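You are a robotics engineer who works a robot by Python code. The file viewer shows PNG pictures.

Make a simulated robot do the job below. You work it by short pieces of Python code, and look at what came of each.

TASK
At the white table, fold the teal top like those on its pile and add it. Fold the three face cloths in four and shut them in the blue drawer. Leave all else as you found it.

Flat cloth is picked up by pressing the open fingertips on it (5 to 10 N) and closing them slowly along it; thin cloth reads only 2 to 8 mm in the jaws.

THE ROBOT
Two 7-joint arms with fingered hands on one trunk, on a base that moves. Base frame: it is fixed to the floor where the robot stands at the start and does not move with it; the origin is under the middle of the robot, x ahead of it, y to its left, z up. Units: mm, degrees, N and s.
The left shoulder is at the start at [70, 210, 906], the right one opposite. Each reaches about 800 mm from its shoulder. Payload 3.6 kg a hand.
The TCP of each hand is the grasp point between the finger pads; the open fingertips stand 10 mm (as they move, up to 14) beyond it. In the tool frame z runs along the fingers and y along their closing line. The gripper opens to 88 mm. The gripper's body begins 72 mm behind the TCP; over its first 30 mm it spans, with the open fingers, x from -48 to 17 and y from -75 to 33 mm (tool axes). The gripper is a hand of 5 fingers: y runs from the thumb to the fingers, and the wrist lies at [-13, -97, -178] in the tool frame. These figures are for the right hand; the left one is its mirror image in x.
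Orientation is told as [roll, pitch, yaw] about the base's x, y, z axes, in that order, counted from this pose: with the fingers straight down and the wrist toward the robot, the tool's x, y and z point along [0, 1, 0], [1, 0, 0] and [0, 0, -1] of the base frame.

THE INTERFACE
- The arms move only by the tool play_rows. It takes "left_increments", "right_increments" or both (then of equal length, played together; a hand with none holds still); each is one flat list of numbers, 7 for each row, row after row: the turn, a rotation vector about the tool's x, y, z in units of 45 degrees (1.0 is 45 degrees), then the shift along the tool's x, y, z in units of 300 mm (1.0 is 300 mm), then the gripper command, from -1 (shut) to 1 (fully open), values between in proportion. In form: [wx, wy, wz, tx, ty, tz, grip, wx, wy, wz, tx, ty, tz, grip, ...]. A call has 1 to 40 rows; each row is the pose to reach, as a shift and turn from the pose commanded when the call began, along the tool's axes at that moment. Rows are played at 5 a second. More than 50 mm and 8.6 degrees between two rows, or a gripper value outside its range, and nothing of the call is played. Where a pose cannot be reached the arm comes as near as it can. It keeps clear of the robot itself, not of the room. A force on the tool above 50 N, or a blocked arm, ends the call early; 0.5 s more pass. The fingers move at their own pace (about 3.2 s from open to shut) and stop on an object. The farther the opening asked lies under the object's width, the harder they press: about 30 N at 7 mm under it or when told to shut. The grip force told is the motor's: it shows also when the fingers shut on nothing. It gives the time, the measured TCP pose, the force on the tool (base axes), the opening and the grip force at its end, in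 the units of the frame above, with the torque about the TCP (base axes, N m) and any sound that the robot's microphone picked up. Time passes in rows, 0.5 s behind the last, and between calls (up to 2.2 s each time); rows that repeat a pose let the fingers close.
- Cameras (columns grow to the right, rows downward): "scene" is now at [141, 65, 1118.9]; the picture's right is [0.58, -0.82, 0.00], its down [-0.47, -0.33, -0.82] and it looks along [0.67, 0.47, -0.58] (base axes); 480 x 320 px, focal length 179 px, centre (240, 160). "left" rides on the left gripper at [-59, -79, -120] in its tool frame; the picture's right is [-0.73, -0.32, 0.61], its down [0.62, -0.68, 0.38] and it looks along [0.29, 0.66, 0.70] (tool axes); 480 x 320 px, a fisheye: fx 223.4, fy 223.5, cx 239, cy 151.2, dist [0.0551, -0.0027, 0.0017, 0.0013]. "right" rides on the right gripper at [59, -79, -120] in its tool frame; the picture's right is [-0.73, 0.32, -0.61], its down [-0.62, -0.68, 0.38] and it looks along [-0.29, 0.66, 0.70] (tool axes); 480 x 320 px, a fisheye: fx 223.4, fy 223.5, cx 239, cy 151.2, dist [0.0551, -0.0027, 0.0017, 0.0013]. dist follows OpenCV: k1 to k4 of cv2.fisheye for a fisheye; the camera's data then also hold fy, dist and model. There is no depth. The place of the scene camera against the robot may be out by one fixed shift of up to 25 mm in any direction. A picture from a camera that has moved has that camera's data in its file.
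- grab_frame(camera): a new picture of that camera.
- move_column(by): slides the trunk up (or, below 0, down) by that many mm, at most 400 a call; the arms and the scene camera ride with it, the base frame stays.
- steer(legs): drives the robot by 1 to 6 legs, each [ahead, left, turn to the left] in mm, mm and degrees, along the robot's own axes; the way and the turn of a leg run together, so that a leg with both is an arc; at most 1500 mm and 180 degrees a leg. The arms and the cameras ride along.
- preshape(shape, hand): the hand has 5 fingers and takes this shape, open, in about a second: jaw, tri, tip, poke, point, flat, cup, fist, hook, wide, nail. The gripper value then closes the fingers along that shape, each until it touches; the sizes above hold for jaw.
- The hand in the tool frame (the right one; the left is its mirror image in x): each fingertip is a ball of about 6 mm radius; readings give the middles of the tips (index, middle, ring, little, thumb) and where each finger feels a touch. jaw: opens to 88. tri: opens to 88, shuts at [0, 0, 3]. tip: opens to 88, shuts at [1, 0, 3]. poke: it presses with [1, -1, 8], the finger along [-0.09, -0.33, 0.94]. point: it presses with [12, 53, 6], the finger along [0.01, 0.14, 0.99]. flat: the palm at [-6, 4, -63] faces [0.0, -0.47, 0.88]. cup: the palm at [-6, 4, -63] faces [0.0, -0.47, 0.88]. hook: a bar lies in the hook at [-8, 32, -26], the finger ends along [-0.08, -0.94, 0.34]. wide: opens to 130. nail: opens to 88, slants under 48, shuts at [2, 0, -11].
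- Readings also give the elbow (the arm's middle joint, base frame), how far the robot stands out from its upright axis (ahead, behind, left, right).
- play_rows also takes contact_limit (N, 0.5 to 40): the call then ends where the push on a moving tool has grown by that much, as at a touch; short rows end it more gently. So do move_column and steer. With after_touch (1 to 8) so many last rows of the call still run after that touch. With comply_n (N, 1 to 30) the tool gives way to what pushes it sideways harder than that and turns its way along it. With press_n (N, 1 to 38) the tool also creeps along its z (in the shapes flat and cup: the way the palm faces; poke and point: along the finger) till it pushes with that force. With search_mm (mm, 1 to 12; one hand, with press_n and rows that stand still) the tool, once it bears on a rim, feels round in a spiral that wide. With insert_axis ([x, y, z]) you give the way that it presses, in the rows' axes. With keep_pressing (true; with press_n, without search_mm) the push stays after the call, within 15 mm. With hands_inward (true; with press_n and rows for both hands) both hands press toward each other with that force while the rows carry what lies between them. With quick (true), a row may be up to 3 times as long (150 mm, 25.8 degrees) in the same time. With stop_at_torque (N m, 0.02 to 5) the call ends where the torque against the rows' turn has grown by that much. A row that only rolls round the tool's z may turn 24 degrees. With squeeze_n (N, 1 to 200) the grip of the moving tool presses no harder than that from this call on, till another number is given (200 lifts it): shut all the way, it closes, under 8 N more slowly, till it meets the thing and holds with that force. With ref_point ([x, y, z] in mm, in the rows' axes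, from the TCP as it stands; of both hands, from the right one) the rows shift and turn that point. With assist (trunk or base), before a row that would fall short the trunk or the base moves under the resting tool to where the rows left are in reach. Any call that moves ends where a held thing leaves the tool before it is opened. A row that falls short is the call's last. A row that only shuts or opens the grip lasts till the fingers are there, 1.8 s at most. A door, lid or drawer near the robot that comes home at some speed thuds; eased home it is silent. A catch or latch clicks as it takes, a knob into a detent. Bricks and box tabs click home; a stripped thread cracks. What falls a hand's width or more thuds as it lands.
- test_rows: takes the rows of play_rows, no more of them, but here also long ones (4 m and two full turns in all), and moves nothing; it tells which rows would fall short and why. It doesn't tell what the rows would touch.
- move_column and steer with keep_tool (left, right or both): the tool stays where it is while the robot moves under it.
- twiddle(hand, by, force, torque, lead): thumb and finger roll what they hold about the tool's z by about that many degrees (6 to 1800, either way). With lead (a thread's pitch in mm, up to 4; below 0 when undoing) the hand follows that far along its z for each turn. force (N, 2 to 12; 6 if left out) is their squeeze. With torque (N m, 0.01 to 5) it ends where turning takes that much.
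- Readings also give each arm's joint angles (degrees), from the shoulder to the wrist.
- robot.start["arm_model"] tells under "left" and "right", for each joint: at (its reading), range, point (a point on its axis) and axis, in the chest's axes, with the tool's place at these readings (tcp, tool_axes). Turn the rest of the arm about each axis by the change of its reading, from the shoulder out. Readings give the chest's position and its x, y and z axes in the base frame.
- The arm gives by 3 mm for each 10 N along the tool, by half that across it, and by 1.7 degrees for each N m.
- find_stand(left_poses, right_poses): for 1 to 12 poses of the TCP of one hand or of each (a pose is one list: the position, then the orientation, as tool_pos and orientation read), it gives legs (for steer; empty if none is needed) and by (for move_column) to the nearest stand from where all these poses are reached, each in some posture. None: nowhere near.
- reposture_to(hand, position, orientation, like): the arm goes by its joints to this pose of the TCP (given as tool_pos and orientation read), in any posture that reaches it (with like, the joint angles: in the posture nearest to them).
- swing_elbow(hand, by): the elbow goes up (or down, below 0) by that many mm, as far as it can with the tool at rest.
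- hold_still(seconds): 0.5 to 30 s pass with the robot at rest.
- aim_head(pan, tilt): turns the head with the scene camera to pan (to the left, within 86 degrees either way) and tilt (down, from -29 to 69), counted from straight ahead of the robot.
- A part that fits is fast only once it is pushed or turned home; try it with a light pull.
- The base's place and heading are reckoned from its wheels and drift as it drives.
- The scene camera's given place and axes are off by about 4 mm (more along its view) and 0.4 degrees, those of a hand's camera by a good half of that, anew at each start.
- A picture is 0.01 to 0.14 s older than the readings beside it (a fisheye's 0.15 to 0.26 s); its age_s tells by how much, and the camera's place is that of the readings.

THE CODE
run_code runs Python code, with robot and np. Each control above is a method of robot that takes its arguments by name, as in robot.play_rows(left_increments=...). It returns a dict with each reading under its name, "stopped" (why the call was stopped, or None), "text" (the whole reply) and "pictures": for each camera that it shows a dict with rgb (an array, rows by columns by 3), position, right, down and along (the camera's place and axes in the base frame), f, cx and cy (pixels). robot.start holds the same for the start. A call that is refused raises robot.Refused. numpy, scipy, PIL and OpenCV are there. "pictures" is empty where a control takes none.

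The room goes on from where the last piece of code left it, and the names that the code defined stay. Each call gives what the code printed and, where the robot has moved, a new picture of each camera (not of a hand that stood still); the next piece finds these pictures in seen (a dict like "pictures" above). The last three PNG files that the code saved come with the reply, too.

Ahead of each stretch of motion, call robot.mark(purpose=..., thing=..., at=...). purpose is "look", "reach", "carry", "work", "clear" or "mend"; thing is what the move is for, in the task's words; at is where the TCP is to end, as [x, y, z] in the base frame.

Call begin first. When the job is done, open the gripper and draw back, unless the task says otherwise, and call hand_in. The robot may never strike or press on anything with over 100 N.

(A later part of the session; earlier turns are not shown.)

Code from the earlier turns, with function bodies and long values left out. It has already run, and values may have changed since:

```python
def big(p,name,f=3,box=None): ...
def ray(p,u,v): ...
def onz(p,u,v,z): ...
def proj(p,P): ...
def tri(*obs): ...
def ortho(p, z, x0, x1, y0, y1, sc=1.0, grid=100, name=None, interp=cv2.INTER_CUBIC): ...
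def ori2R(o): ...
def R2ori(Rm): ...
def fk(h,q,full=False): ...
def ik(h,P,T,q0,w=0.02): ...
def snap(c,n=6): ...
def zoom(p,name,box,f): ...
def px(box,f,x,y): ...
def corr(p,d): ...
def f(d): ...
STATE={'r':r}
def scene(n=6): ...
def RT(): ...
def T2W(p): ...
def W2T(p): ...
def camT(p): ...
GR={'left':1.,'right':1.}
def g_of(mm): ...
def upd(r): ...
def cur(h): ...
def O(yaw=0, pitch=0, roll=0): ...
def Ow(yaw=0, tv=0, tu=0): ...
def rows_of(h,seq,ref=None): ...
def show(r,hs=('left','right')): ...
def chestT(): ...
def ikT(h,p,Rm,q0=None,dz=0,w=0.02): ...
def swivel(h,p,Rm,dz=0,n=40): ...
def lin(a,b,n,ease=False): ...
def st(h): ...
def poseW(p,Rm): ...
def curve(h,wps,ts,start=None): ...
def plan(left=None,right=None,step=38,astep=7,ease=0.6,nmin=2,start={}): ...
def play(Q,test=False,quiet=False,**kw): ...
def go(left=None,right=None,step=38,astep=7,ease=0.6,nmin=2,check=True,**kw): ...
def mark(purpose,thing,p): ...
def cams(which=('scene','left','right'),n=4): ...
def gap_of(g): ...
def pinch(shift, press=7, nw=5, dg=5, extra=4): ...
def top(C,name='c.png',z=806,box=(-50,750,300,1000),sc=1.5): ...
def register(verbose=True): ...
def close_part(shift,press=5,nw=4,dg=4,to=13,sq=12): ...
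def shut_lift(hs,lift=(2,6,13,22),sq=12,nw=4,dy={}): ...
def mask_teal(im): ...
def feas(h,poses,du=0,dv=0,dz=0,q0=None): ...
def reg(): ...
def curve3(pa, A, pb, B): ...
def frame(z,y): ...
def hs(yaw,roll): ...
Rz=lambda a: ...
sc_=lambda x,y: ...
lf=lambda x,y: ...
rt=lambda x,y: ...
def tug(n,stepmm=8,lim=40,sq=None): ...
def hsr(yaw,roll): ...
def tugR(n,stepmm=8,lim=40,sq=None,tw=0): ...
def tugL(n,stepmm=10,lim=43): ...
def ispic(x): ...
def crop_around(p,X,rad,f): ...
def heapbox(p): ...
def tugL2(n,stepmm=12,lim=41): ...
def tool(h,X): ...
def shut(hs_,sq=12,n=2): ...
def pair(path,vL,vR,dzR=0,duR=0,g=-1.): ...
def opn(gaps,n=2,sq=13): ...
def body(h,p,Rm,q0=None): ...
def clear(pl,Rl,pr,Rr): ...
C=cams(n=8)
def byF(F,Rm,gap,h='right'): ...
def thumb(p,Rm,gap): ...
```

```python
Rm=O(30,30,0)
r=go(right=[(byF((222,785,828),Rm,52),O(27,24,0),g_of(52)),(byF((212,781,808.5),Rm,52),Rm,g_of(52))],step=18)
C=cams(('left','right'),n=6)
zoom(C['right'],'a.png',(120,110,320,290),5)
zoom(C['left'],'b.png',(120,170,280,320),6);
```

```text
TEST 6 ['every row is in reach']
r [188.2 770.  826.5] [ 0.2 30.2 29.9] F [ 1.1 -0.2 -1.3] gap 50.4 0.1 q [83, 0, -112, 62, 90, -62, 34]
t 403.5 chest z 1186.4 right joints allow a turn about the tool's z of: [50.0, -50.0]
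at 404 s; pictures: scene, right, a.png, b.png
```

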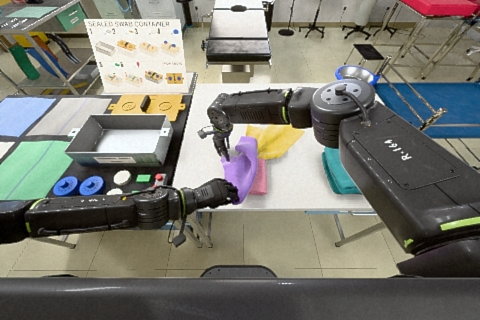

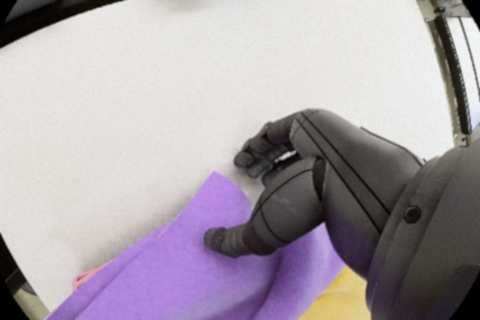

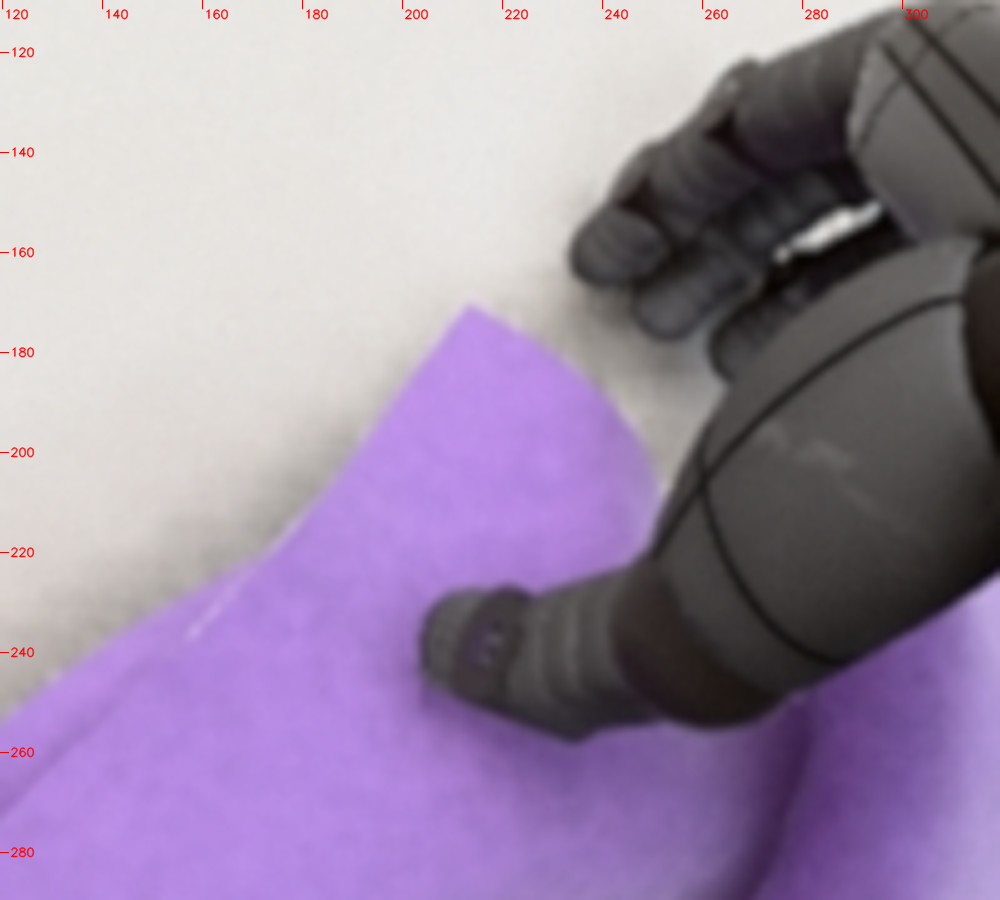

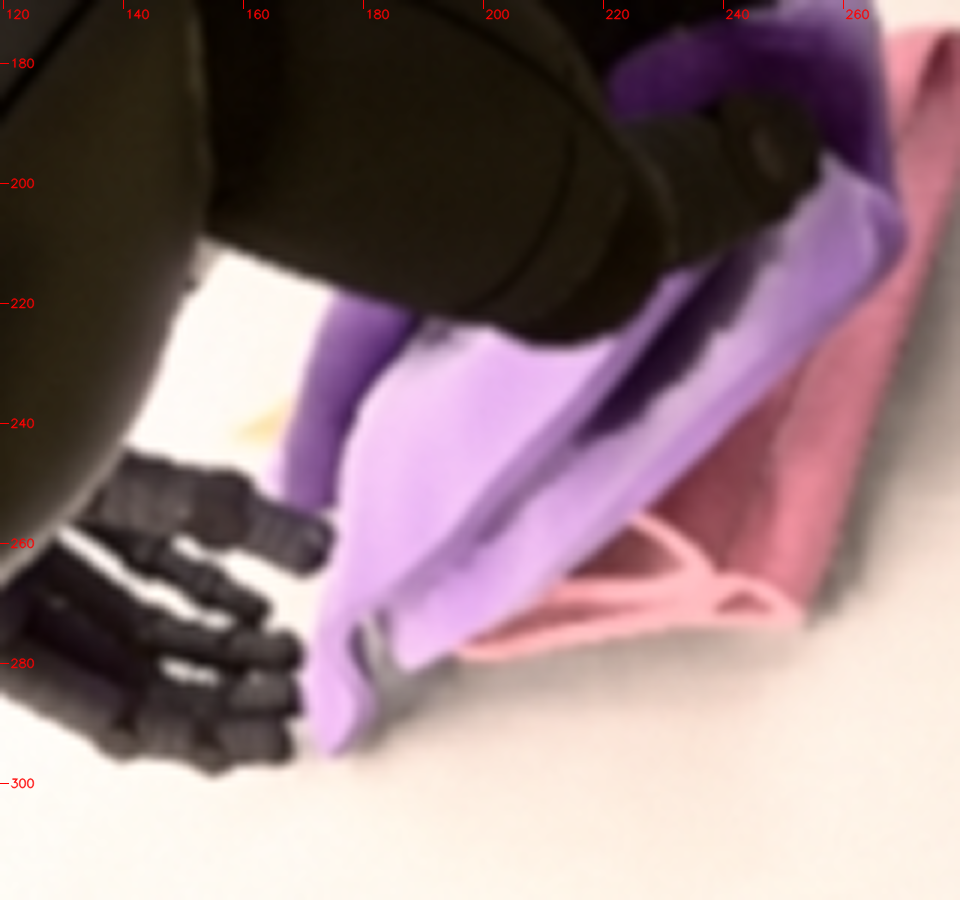

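```python
K=[((208,774,807),48),((201,770,807),42),((194,766,808),36),((190,765,815),28),((188,765,822),20),((187,765,826),13),((187,765,826),13)]
Q={'right':[(byF(F,Rm,g),Rm,g_of(g)) for F,g in K]}
r=play(Q,squeeze_n=13)
print(r['right_fingertips'],r.get('right_touch'))
C=cams(('left','right'),n=4)
zoom(C['right'],'a.png',(120,110,320,290),5)
zoom(C['left'],'b.png',(120,170,280,320),6);
```

```text
r [178.3 762.3 834.6] [-0.2 29.8 30.2] F [ 0.4  0.1 -1.5] gap 16.0 4.0 q [85, 3, -112, 68, 89, -62, 38]
t 405.5 chest z 1186.4 right joints allow a turn about the tool's z of: [60.0, -60.0]
[[5.9, 10.6, 3.2], [-9.1, 13.0, 3.1], [-23.2, 10.1, 0.3], [-36.3, 11.9, -10.2], [0.1, -10.3, 1.1]] None
at 406 s; pictures: scene, right, a.png, b.png
```

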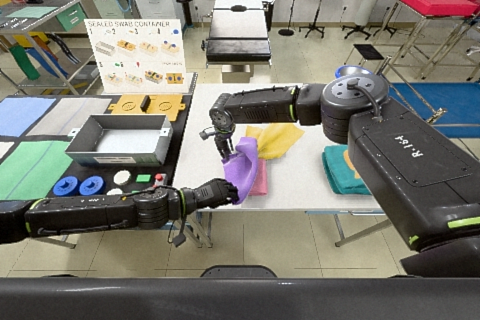

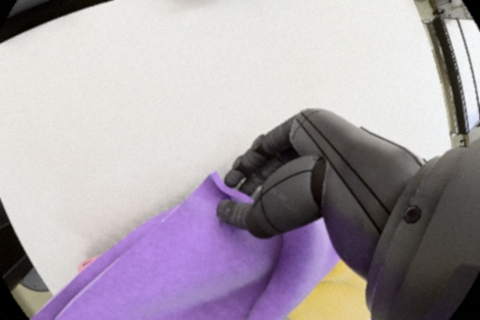

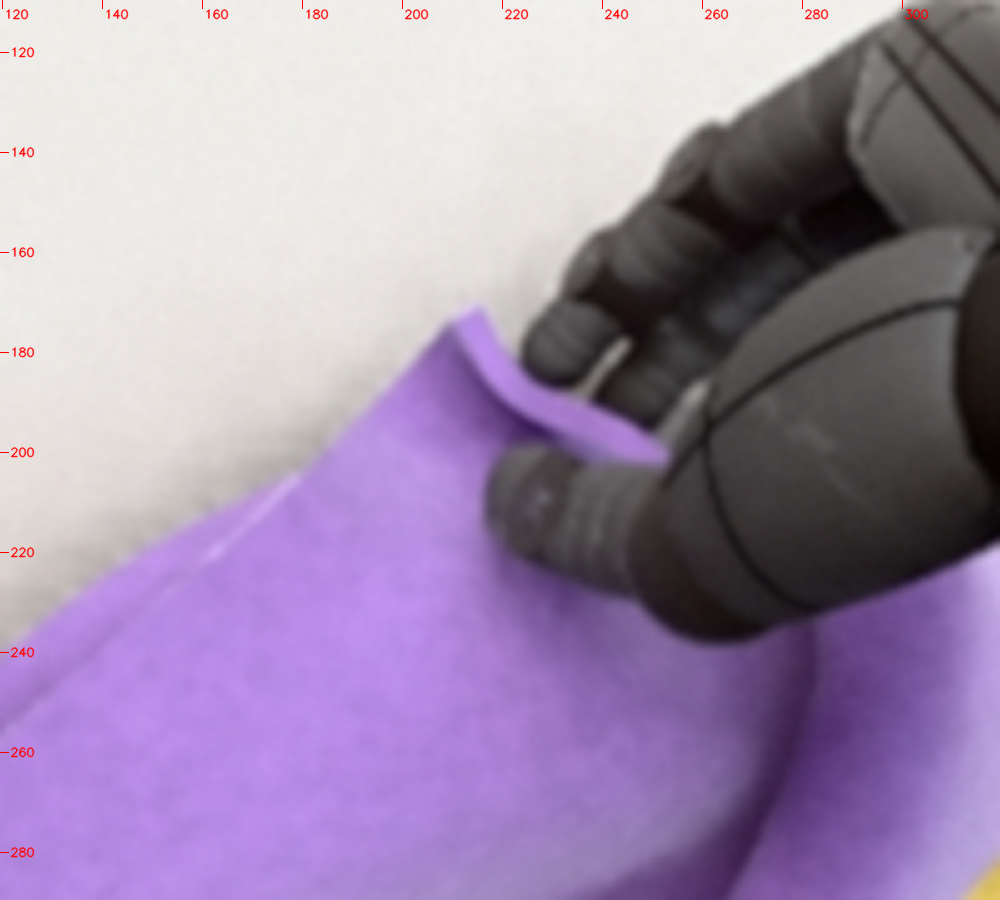

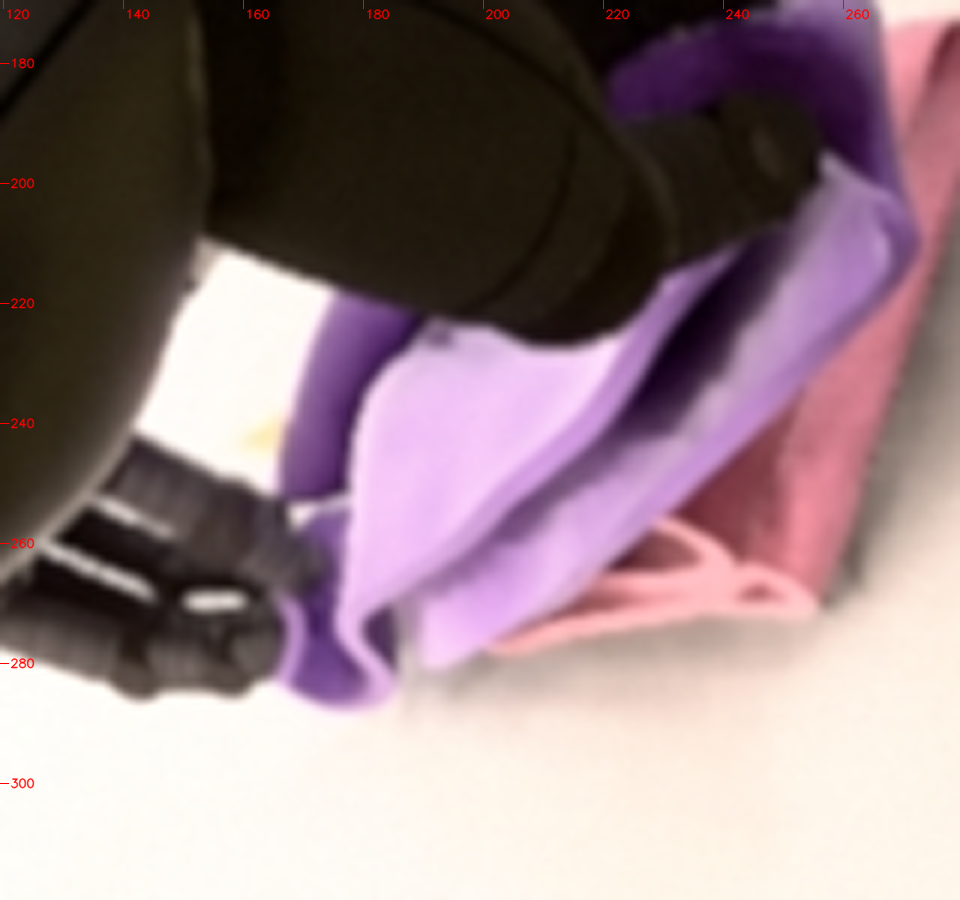

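```python
X=tri((C['right'],212.5,172.5),(C['left'],165.5,282));print(X,tool('right',X[0]))
for x in curve3(C['right'],[(218,184),(224,190),(235,194),(248,200)],C['left'],[(165.5,282),(168,277),(168,272),(165,267),(165,260),(168,256),(176,253)]): print('DB',x,tool('right',x[0]))
for x in curve3(C['right'],[(202,183),(192,193),(181,203),(170,212)],C['left'],[(165.5,282),(171,286),(178,287),(183,284),(180,279),(177,274),(181,269),(190,263),(200,256)]): print('DA',x,tool('right',x[0]))
```

```text
(array([172. , 780.2, 831.5]), [0.8, 0.8]) [19.  5.  1.]
DB (array([172.3, 770.9, 833.3]), 0.0) [10. -0.  2.]
DB (array([173.7, 766.5, 837.5]), 0.0) [ 6. -3. -2.]
DB (array([179.1, 761.7, 840.5]), 0.0) [-1. -3. -5.]
DB (array([185.7, 754.2, 841.9]), 0.0) [-11.  -2.  -7.]
DA (array([165.2, 771.6, 813.5]), 0.0) [15.  5. 22.]
DA (array([154.3, 770.5, 825.5]), 0.0) [ 19. -10.  16.]
DA (array([144.3, 769.5, 834.1]), 0.0) [ 23. -22.  13.]
DA (array([135.5, 767.6, 836.9]), 0.0) [ 26. -31.  15.]
at 406 s; pictures: none, as the robot has not moved
```

```python
K=[((188,766,820),17),((188,766,815),17),((187,765.5,814),15)]
r=play({'right':[(byF(F,Rm,g),Rm,g_of(g)) for F,g in K]},squeeze_n=13,quiet=True)
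r=shut(['right'],sq=13,n=1);show(r,['right'])
C=cams(('left','right'),n=4)
zoom(C['right'],'a.png',(120,110,320,290),5)
zoom(C['left'],'b.png',(120,170,280,320),6);
```

```text
right 0.0 13.1 [[4.0, 4.1, 3.7], [-10.5, 2.6, 4.6], [-23.1, -1.7, 1.0], [-35.9, 0.1, -10.0], [-0.7, -5.1, 3.4]]
STOPPED: stopped in row 1 (right hand): the force on the tool passed its limit at 67 N (the readings are from after the stop); the commanded pose is now the measured one
r [177.4 762.2 823.1] [-0.2 29.9 29.7] F [ 0.8 -0.1 -1.2] gap 0.0 13.1 q [84, 2, -113, 67, 88, -61, 38]
t 409.0 chest z 1186.4 left_mean force: [-2.07, -0.81, 1.21] | right_mean force: [0.61, -0.26, -1.05] | right joints allow a turn about the tool's z of: [60.0, -60.0] | stops so far: 1, the hardest at 67 N | stopped in row 1 (right hand): the force on the tool passed its limit at 67 N (the readings are from after the stop); the commanded pose is now the measured one
at 409 s; hardest force stop 67 N; pictures: scene, right, a.png, b.png
```

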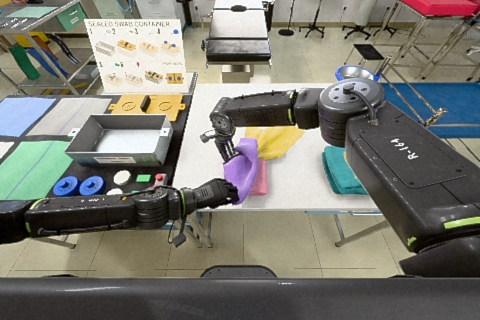

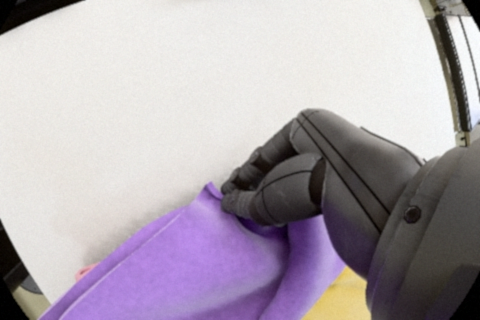

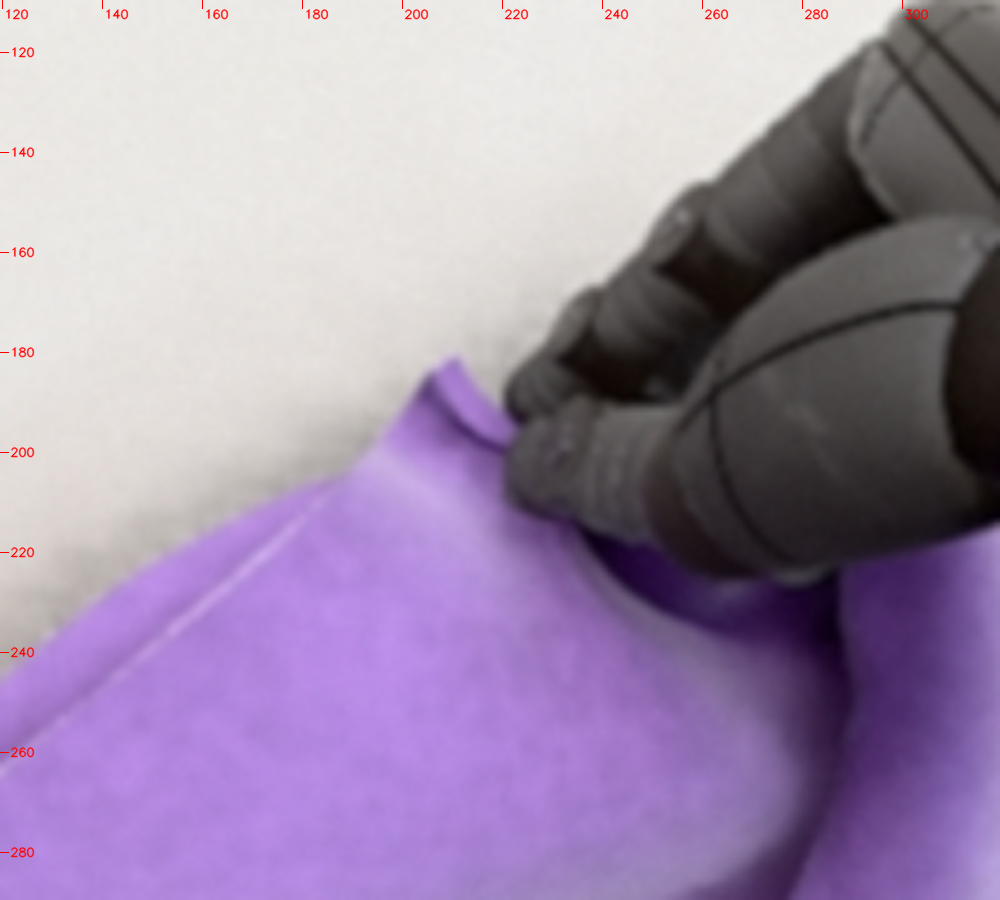

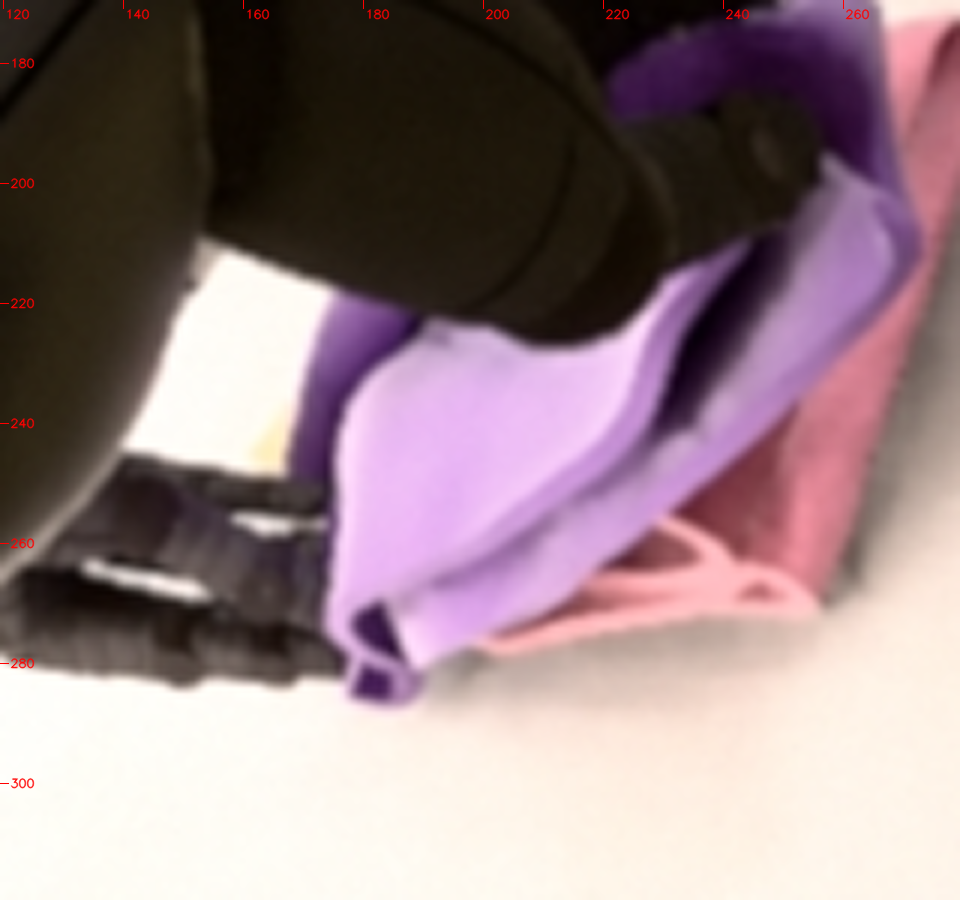

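```python
mark('mend','purple face cloth',(195,775,850))
r=go(right=[((186,768,836),O(28,26,0),g_of(16)),((195,775,852),O(22,14,0),g_of(20))],step=14)
C=cams(('left','right'),n=6)
zoom(C['right'],'a.png',(100,110,320,310),4)
zoom(C['left'],'b.png',(120,170,280,320),6);print(r['right_fingertips'])
```

```text
TEST 4 ['every row is in reach']
r [194.9 775.4 852.2] [ 0.1 14.  22. ] F [ 0.8 -0.1 -1.7] gap 20.9 0.0 q [89, 7, -114, 82, 70, -53, 64]
t 410.5 chest z 1186.4 right joints allow a turn about the tool's z of: [70.0, -90.0] | stops so far: 1, the hardest at 67 N
[[5.6, 16.2, 3.5], [-9.0, 16.3, 2.9], [-23.1, 17.4, 1.0], [-35.4, 17.3, -10.1], [-0.1, -16.7, 2.2]]
at 411 s; pictures: scene, right, a.png, b.png
```

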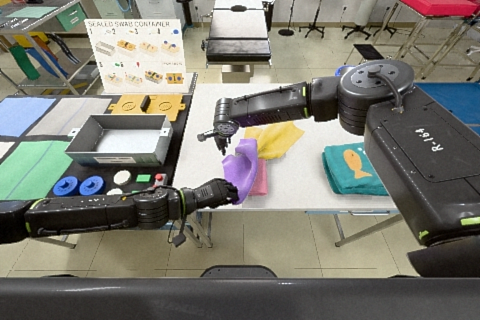

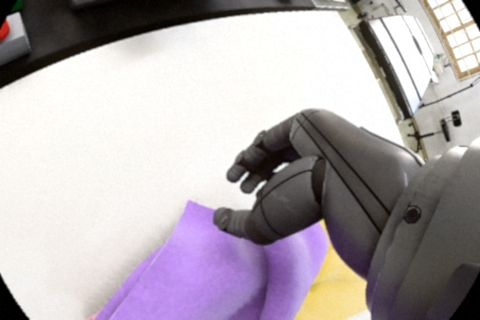

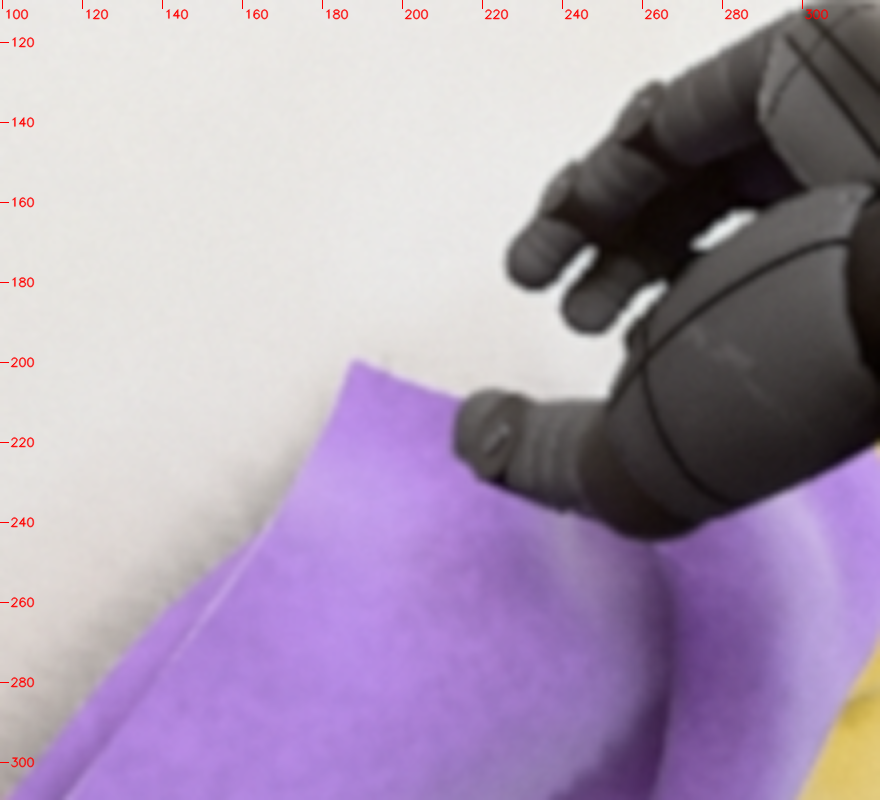

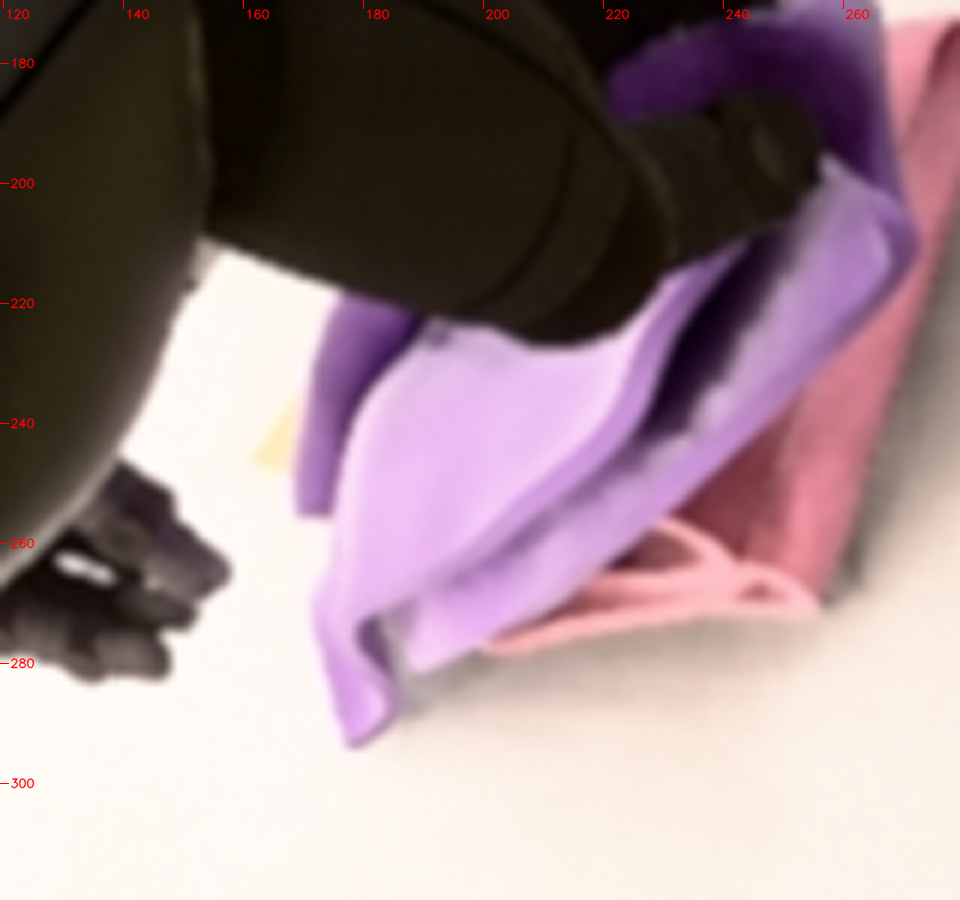

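```python
print(tri((C['right'],187.5,199.5),(C['left'],177.5,294)))
for x in curve3(C['right'],[(200,205),(213,209)],C['left'],[(177.5,294),(175,284),(172,274),(171.5,268),(175,258)]): print('DB',x)
for x in curve3(C['right'],[(182,215),(174,229),(164,243)],C['left'],[(177.5,294),(182,291),(185,286),(181,279),(178,274),(183,269),(192,265),(205,255)]): print('DA',x)
for Rl in (O(-66,-32,0),O(-60,-45,0),O(-50,-42,0),O(-66,-45,12),O(-66,-45,-12),O(-40,-35,-15)):
    print(R2ori(Rl),[clear((5,782,872),Rl,(195,808,811),Rr)[:5] for Rr in (O(5,0,0),O(15,0,0))], clear((5,782,872),Rl,(218,818,816),O(15,-10,0))[:4])
```

```text
(array([179.1, 783.2, 806.3]), [1.9, 1.9])
DB (array([182.9, 773.3, 815.6]), 0.1)
DB (array([188.6, 765.4, 821. ]), 0.0)
DA (array([167.6, 773.6, 807.3]), 0.1)
DA (array([153.4, 771.5, 821.9]), 0.0)
DA (array([140.4, 770.8, 834.7]), 0.0)
[  0. -32. -66.] [(21, (4, 10), 0, 0, [40, 67, -87, 133, -8, -6, 55]), (29, (4, 10), 0, 0, [40, 67, -87, 133, -8, -6, 55])] (17, (4, 10), 0, 0)
[  0. -45. -60.] [(34, (4, 10), 0, 0, [51, 66, -109, 129, -95, -27, 139]), (43, (4, 11), 0, 0, [51, 66, -109, 129, -95, -27, 139])] (32, (4, 10), 0, 0)
[ -0. -42. -50.] [(37, (4, 10), 0, 0, [20, 65, -78, 134, -67, -24, 105]), (46, (4, 10), 0, 0, [20, 65, -78, 134, -67, -24, 105])] (35, (4, 10), 0, 0)
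[ 12. -45. -66.] [(39, (4, 10), 0, 0, [41, 66, -101, 130, -89, -28, 122]), (48, (4, 10), 0, 0, [41, 66, -101, 130, -89, -28, 122])] (37, (4, 10), 0, 0)
[-12. -45. -66.] [(24, (4, 10), 0, 0, [32, 65, -79, 120, 4, 21, 47]), (28, (4, 11), 0, 0, [32, 65, -79, 120, 4, 21, 47])] (21, (4, 10), 0, 0)
[-15. -35. -40.] [(31, (4, 10), 0, 0, [5, 63, -56, 135, -25, -14, 76]), (34, (4, 11), 0, 0, [5, 63, -56, 135, -25, -14, 76])] (29, (4, 10), 0, 0)
at 411 s; pictures: none, as the robot has not moved
```

```python
def byT(Tb,Rm,gap): return np.array(Tb,float)-Rm@np.array([0,-gap/2-6.5,2])
Rd=O(15,-8,0)
pl=((2,778,874),O(-64,-33,4),-1);pr=(byT((181,771,838),Rd,42),Rd,g_of(42))
print(clear(pl[0],pl[1],pr[0],pr[1]),clear(pl[0],pl[1],byT((181,771,810),Rd,42),Rd))
r=go(left=[pl],right=[pr],step=14)
C=cams(('left','right'),n=6)
zoom(C['right'],'a.png',(100,110,320,310),4)
zoom(C['left'],'b.png',(120,170,280,320),6);
```

```text
(36, (4, 11), 0, 0, [29, 67, -78, 135, -19, -13, 60], [81, 11, -113, 93, 29, -60, 94], array([  45.,  473., 1128.])) (37, (4, 11), 0, 0, [29, 67, -78, 135, -19, -13, 60], [78, 10, -114, 90, 25, -58, 95], array([  41.,  478., 1109.]))
TEST 4 ['every row is in reach']
l [  1.9 778.4 873.9] [  4.2 -32.9 -64.3] F [-2.7 -0.1  0.5] gap 6.7 13.2 q [30, 66, -79, 136, -18, -13, 59]
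r [207.5 777.3 843.9] [-0.1 -8.3 15.2] F [ 0.1 -0.  -0.5] gap 41.6 0.0 q [83, 11, -115, 94, 29, -59, 97]
t 412.3 chest z 1186.7 left joints allow a turn about the tool's z of: [240.0, -50.0] | right joints allow a turn about the tool's z of: [90.0, -60.0] | stops so far: 1, the hardest at 67 N
at 412 s; pictures: scene, right, left, a.png, b.png
```

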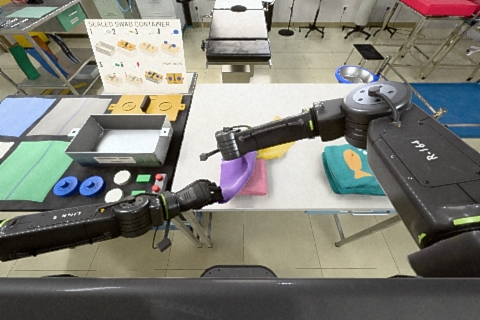

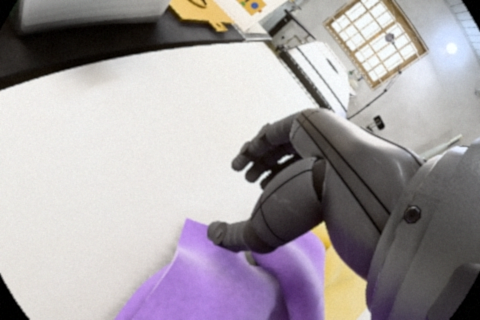

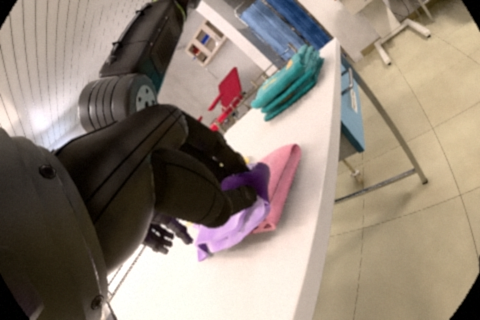

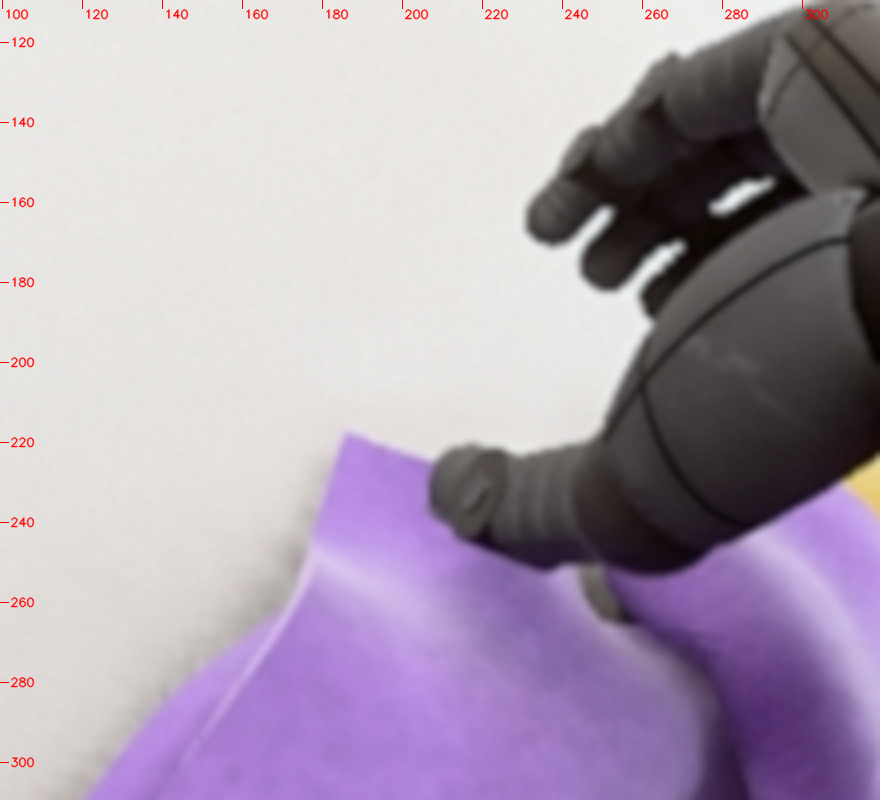

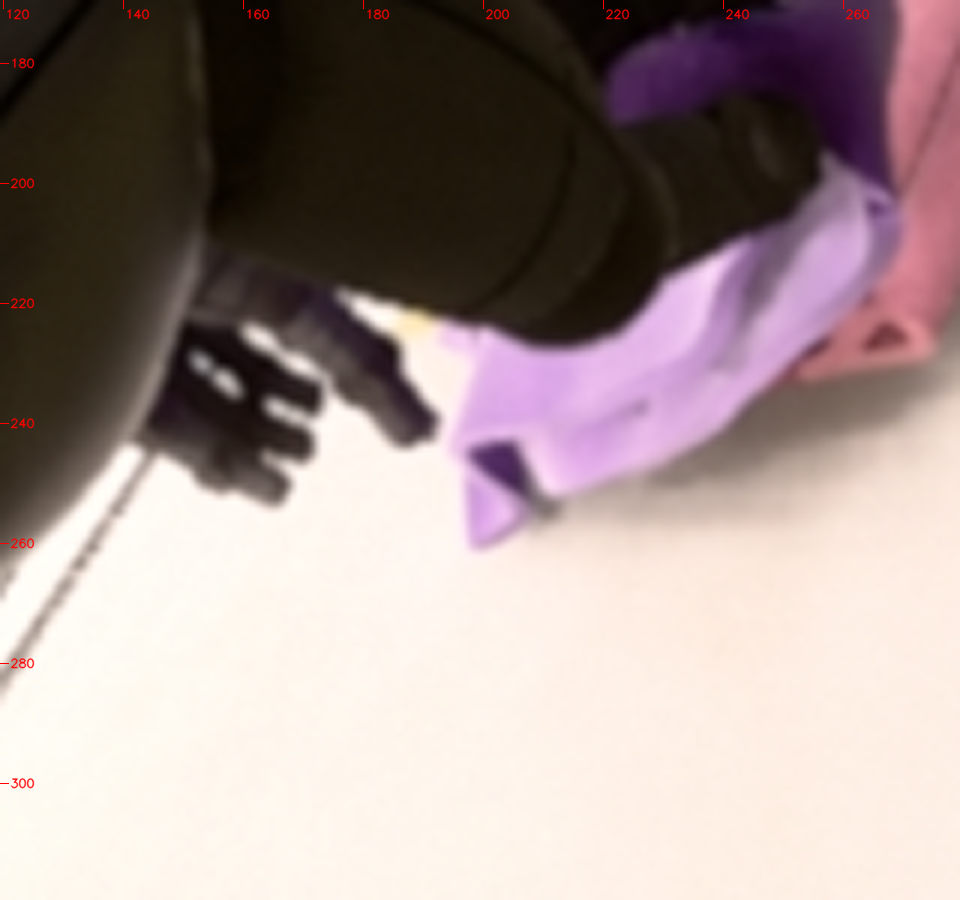

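```python
X=tri((C['right'],186,217.5),(C['left'],198.5,261));print(X,onz(C['right'],186,217.5,803),onz(C['right'],207,225.5,803),onz(C['right'],178,243,803))
tip=onz(C['right'],186,217.5,803)
Tb=tip+[-1,-13,0]
r=go(right=[(byT((Tb[0]+3,Tb[1]+1,824),Rd,42),Rd,g_of(42)),(byT((Tb[0],Tb[1],812),Rd,42),Rd,g_of(42))],step=12)
p,Rm=cur('right')
d=np.array([12,46,0.])
rows=[[0,0,0,0,0,0,GR['right']]]*3+[[0,0,0,*(Rm.T@d*k/300),GR['right']] for k in (.12,.3,.5,.7,.88,1)]
r=upd(robot.play_rows(right_increments=[float(x) for q in rows for x in q],press_n=4));show(r,['right'])
C=cams(('left','right'),n=6)
zoom(C['right'],'a.png',(100,110,320,310),4)
zoom(C['left'],'b.png',(120,170,280,320),6);
```

```text
(array([192.8, 783.5, 805. ]), [1.8, 1.8]) [193.6 781.4 803. ] [203.1 764.2 803. ] [173.6 773.2 803. ]
TEST 3 ['every row is in reach']
r [217.5 775.5 817.4] [-0.1 -7.7 14.7] F [ 0.4  0.  -0.4] gap 41.8 0.1 q [80, 10, -116, 88, 28, -56, 96]
t 413.4 chest z 1186.7 right joints allow a turn about the tool's z of: [80.0, -60.0] | stops so far: 1, the hardest at 67 N
r [230.  821.1 816. ] [-0.1 -7.5 14.7] F [-0.8 -0.8  2.1] gap 43.0 0.0 q [78, 2, -113, 77, 31, -55, 92]
t 415.8 chest z 1186.7 right joints allow a turn about the tool's z of: [60.0, -50.0] | stops so far: 1, the hardest at 67 N
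at 416 s; pictures: scene, right, a.png, b.png
```

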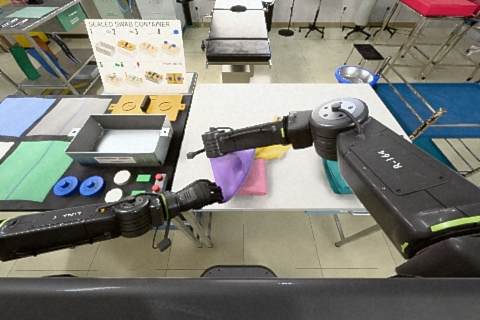

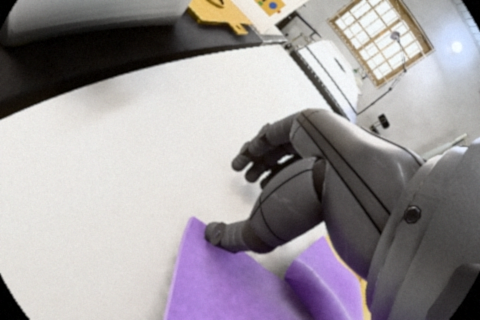

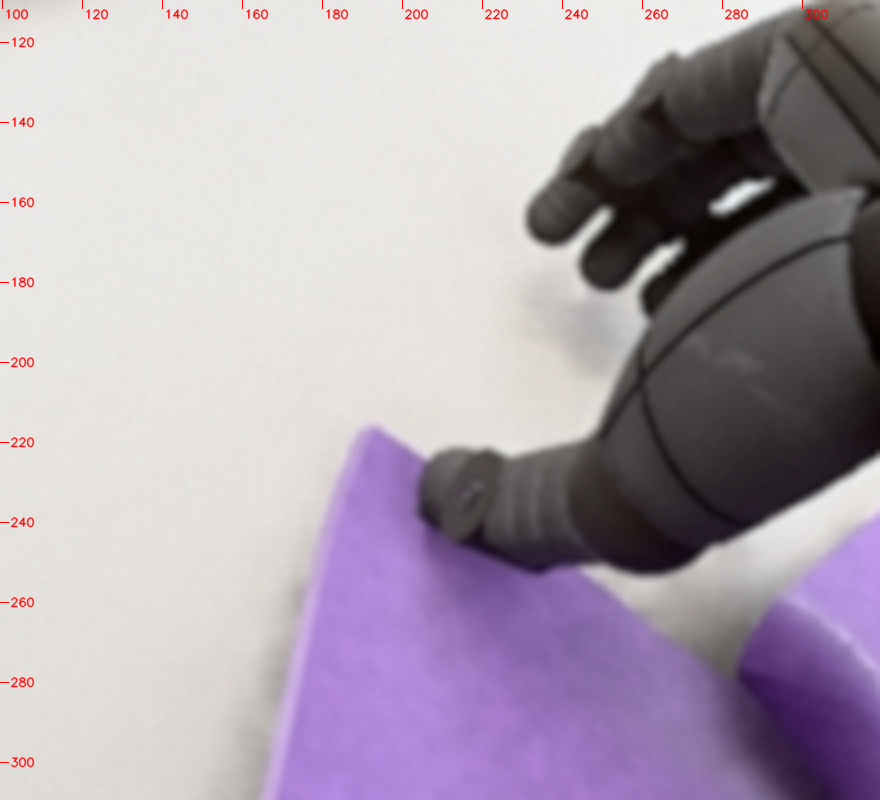

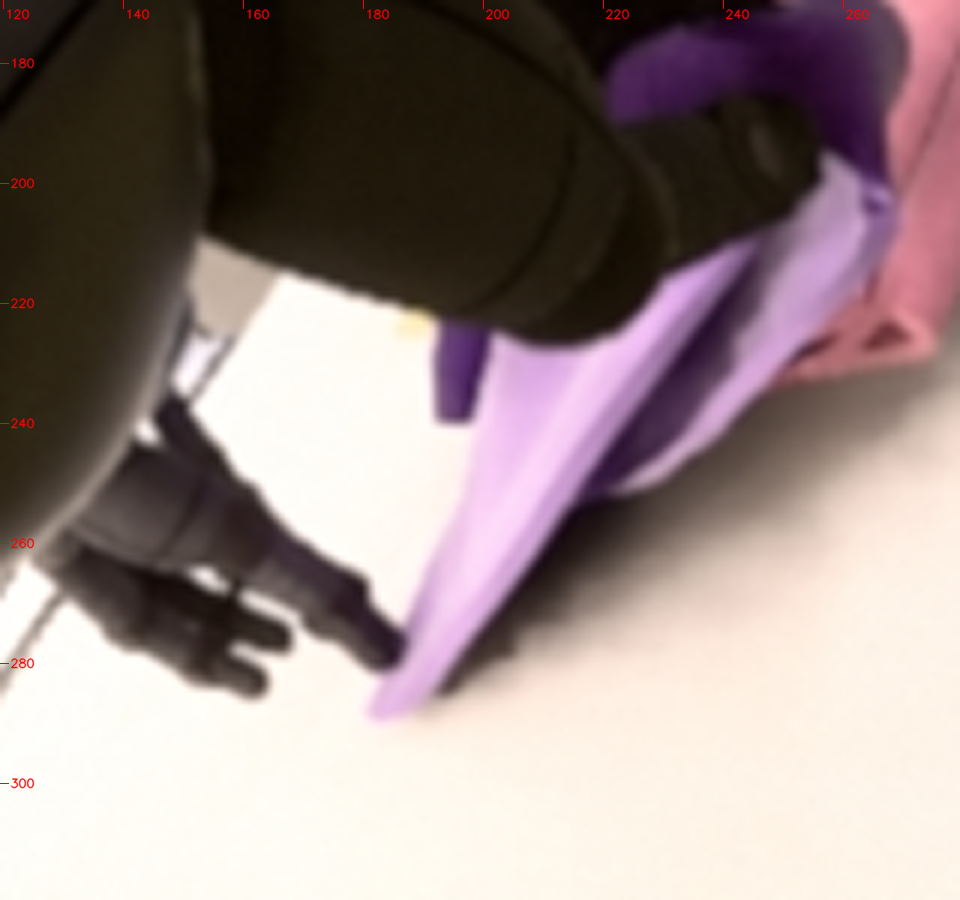

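```python
R_=C['right'];tip=onz(R_,192,216,803);eb=onz(R_,270,269,803);ea=onz(R_,177,262,808)
print(tip,eb,ea,tri((R_,192,216),(C['left'],181,288)))
d1=(ea-tip)[:2];d2=(eb-tip)[:2];d1/=np.linalg.norm(d1);d2/=np.linalg.norm(d2);b=(d1+d2)/np.linalg.norm(d1+d2);print(d1,d2,np.degrees(np.arctan2(b[1],b[0]))+90)
for yaw in (-25,-15,-5):
    print(yaw,clear((10,772,842),O(-64,-35,4),(196,810,811),O(yaw,0,0)))
```

```text
[202.8 828.2 803. ] [219.  754.4 803. ] [171.4 818.6 808. ] (array([200.8, 830. , 805.9]), [1.2, 1.2])
[-1.  -0.3] [ 0.2 -1. ] -30.344513018151105
-25 (43, (7, 10), 0, 0, [18, 61, -70, 128, -24, -7, 60], [78, -10, -115, 68, 51, -79, 118], array([  33.,  585., 1115.]))
-15 (40, (7, 10), 0, 0, [18, 61, -70, 128, -24, -7, 60], [74, -4, -108, 73, 41, -78, 108], array([  33.,  558., 1094.]))
-5 (39, (4, 10), 0, 0, [18, 61, -70, 128, -24, -7, 60], [76, -1, -110, 77, 40, -72, 102], array([  38.,  542., 1100.]))
at 416 s; pictures: none, as the robot has not moved
```

```python
r=go(left=[((12,772,842),O(-64,-35,4),-1)],step=14,quiet=True)
r=go(right=[((226,821,830),O(10,-6,0),g_of(44)),((198,813,836),O(-18,0,0),g_of(44))],step=16)
C=cams(('left','right'),n=6)
zoom(C['right'],'a.png',(100,110,320,310),4)
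zoom(C['left'],'b.png',(120,150,280,300),6);
```

```text
TEST 3 ['every row is in reach']
TEST 6 ['every row is in reach']
r [198.2 813.2 835.3] [  0.1   0.  -18. ] F [ 0.2 -0.5 -0.8] gap 43.7 0.1 q [78, -5, -108, 75, 46, -81, 110]
t 418.9 chest z 1186.1 right joints allow a turn about the tool's z of: [30.0, -70.0] | stops so far: 1, the hardest at 67 N
at 419 s; pictures: scene, right, left, a.png, b.png
```

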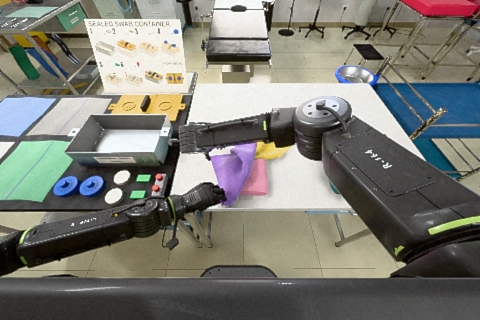

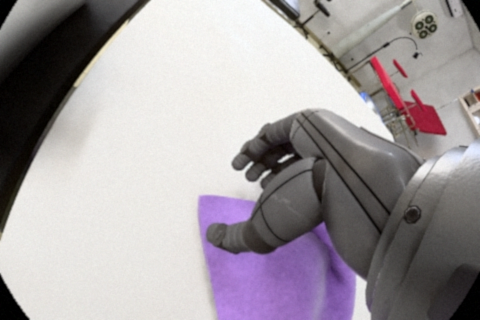

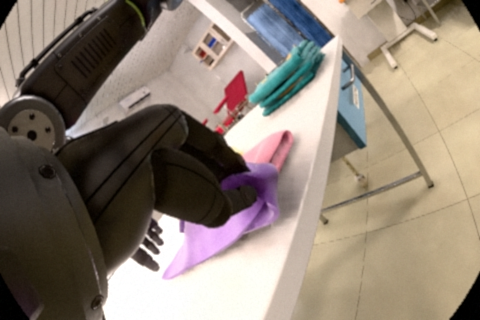

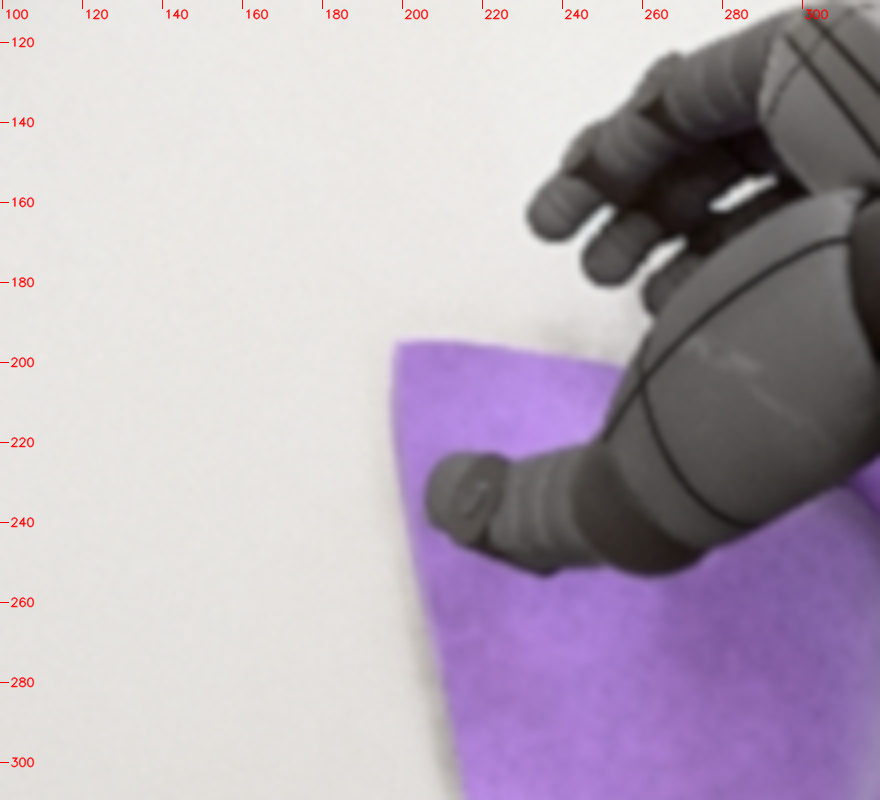

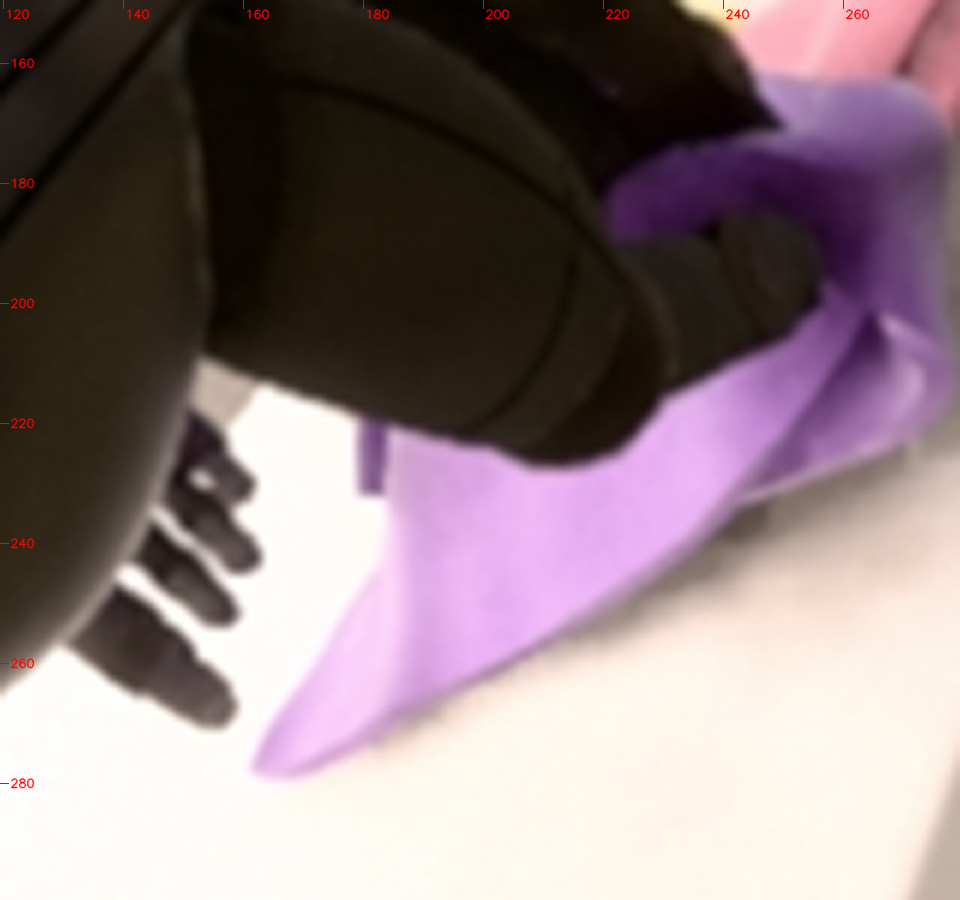

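```python
R_=C['right'];tip=onz(R_,198,195,803);eb=onz(R_,252,201,803);ea=onz(R_,203,250,803)
d1=(ea-tip)[:2];d2=(eb-tip)[:2];d1/=np.linalg.norm(d1);d2/=np.linalg.norm(d2);b=(d1+d2)/np.linalg.norm(d1+d2);print(tip,tri((R_,198,195),(C['left'],161.5,278)),np.degrees(np.arctan2(b[1],b[0]))+90)
P=tip[:2]+b*20;print(P)
mark('reach','purple face cloth',(P[0],P[1],810))
r=go(right=[((P[0],P[1],812),O(-17,0,0),g_of(44))],step=13)
r=close_part({'right':0},press=5,nw=3,dg=5,to=13,sq=13)
C=cams(('left','right'),n=3)
zoom(C['right'],'a.png',(100,110,320,310),4)
zoom(C['left'],'b.png',(120,150,280,300),6);
```

```text
[202.9 822.6 803. ] (array([200.1, 826.9, 809.5]), [1.2, 1.2]) -31.658491431310168
[192.4 805.5]
TEST 2 ['every row is in reach']
r [192.5 805.8 812.4] [  0.    0.  -16.8] F [0.4 0.3 0.3] gap 43.7 0.0 q [73, -3, -106, 75, 39, -81, 109]
t 419.8 chest z 1187.4 right joints allow a turn about the tool's z of: [30.0, -70.0] | stops so far: 1, the hardest at 67 N
r [192.6 805.6 810.2] [  0.1  -0.1 -16.9] F [0.7 0.1 5.9] gap 11.9 1.7 q [72, -3, -106, 75, 39, -81, 109]
t 425.1 chest z 1187.4 left_mean force: [-3.05, 0.25, 1.86] | right_mean force: [0.38, 0.03, 4.19] | right joints allow a turn about the tool's z of: [30.0, -70.0] | stops so far: 1, the hardest at 67 N
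[[4.8, 11.1, 2.9], [-9.5, 13.5, 3.3], [-22.9, 7.9, 0.1], [-35.9, 9.7, -9.8], [0.2, -7.1, 2.1]]
at 425 s; pictures: scene, right, a.png, b.png
```

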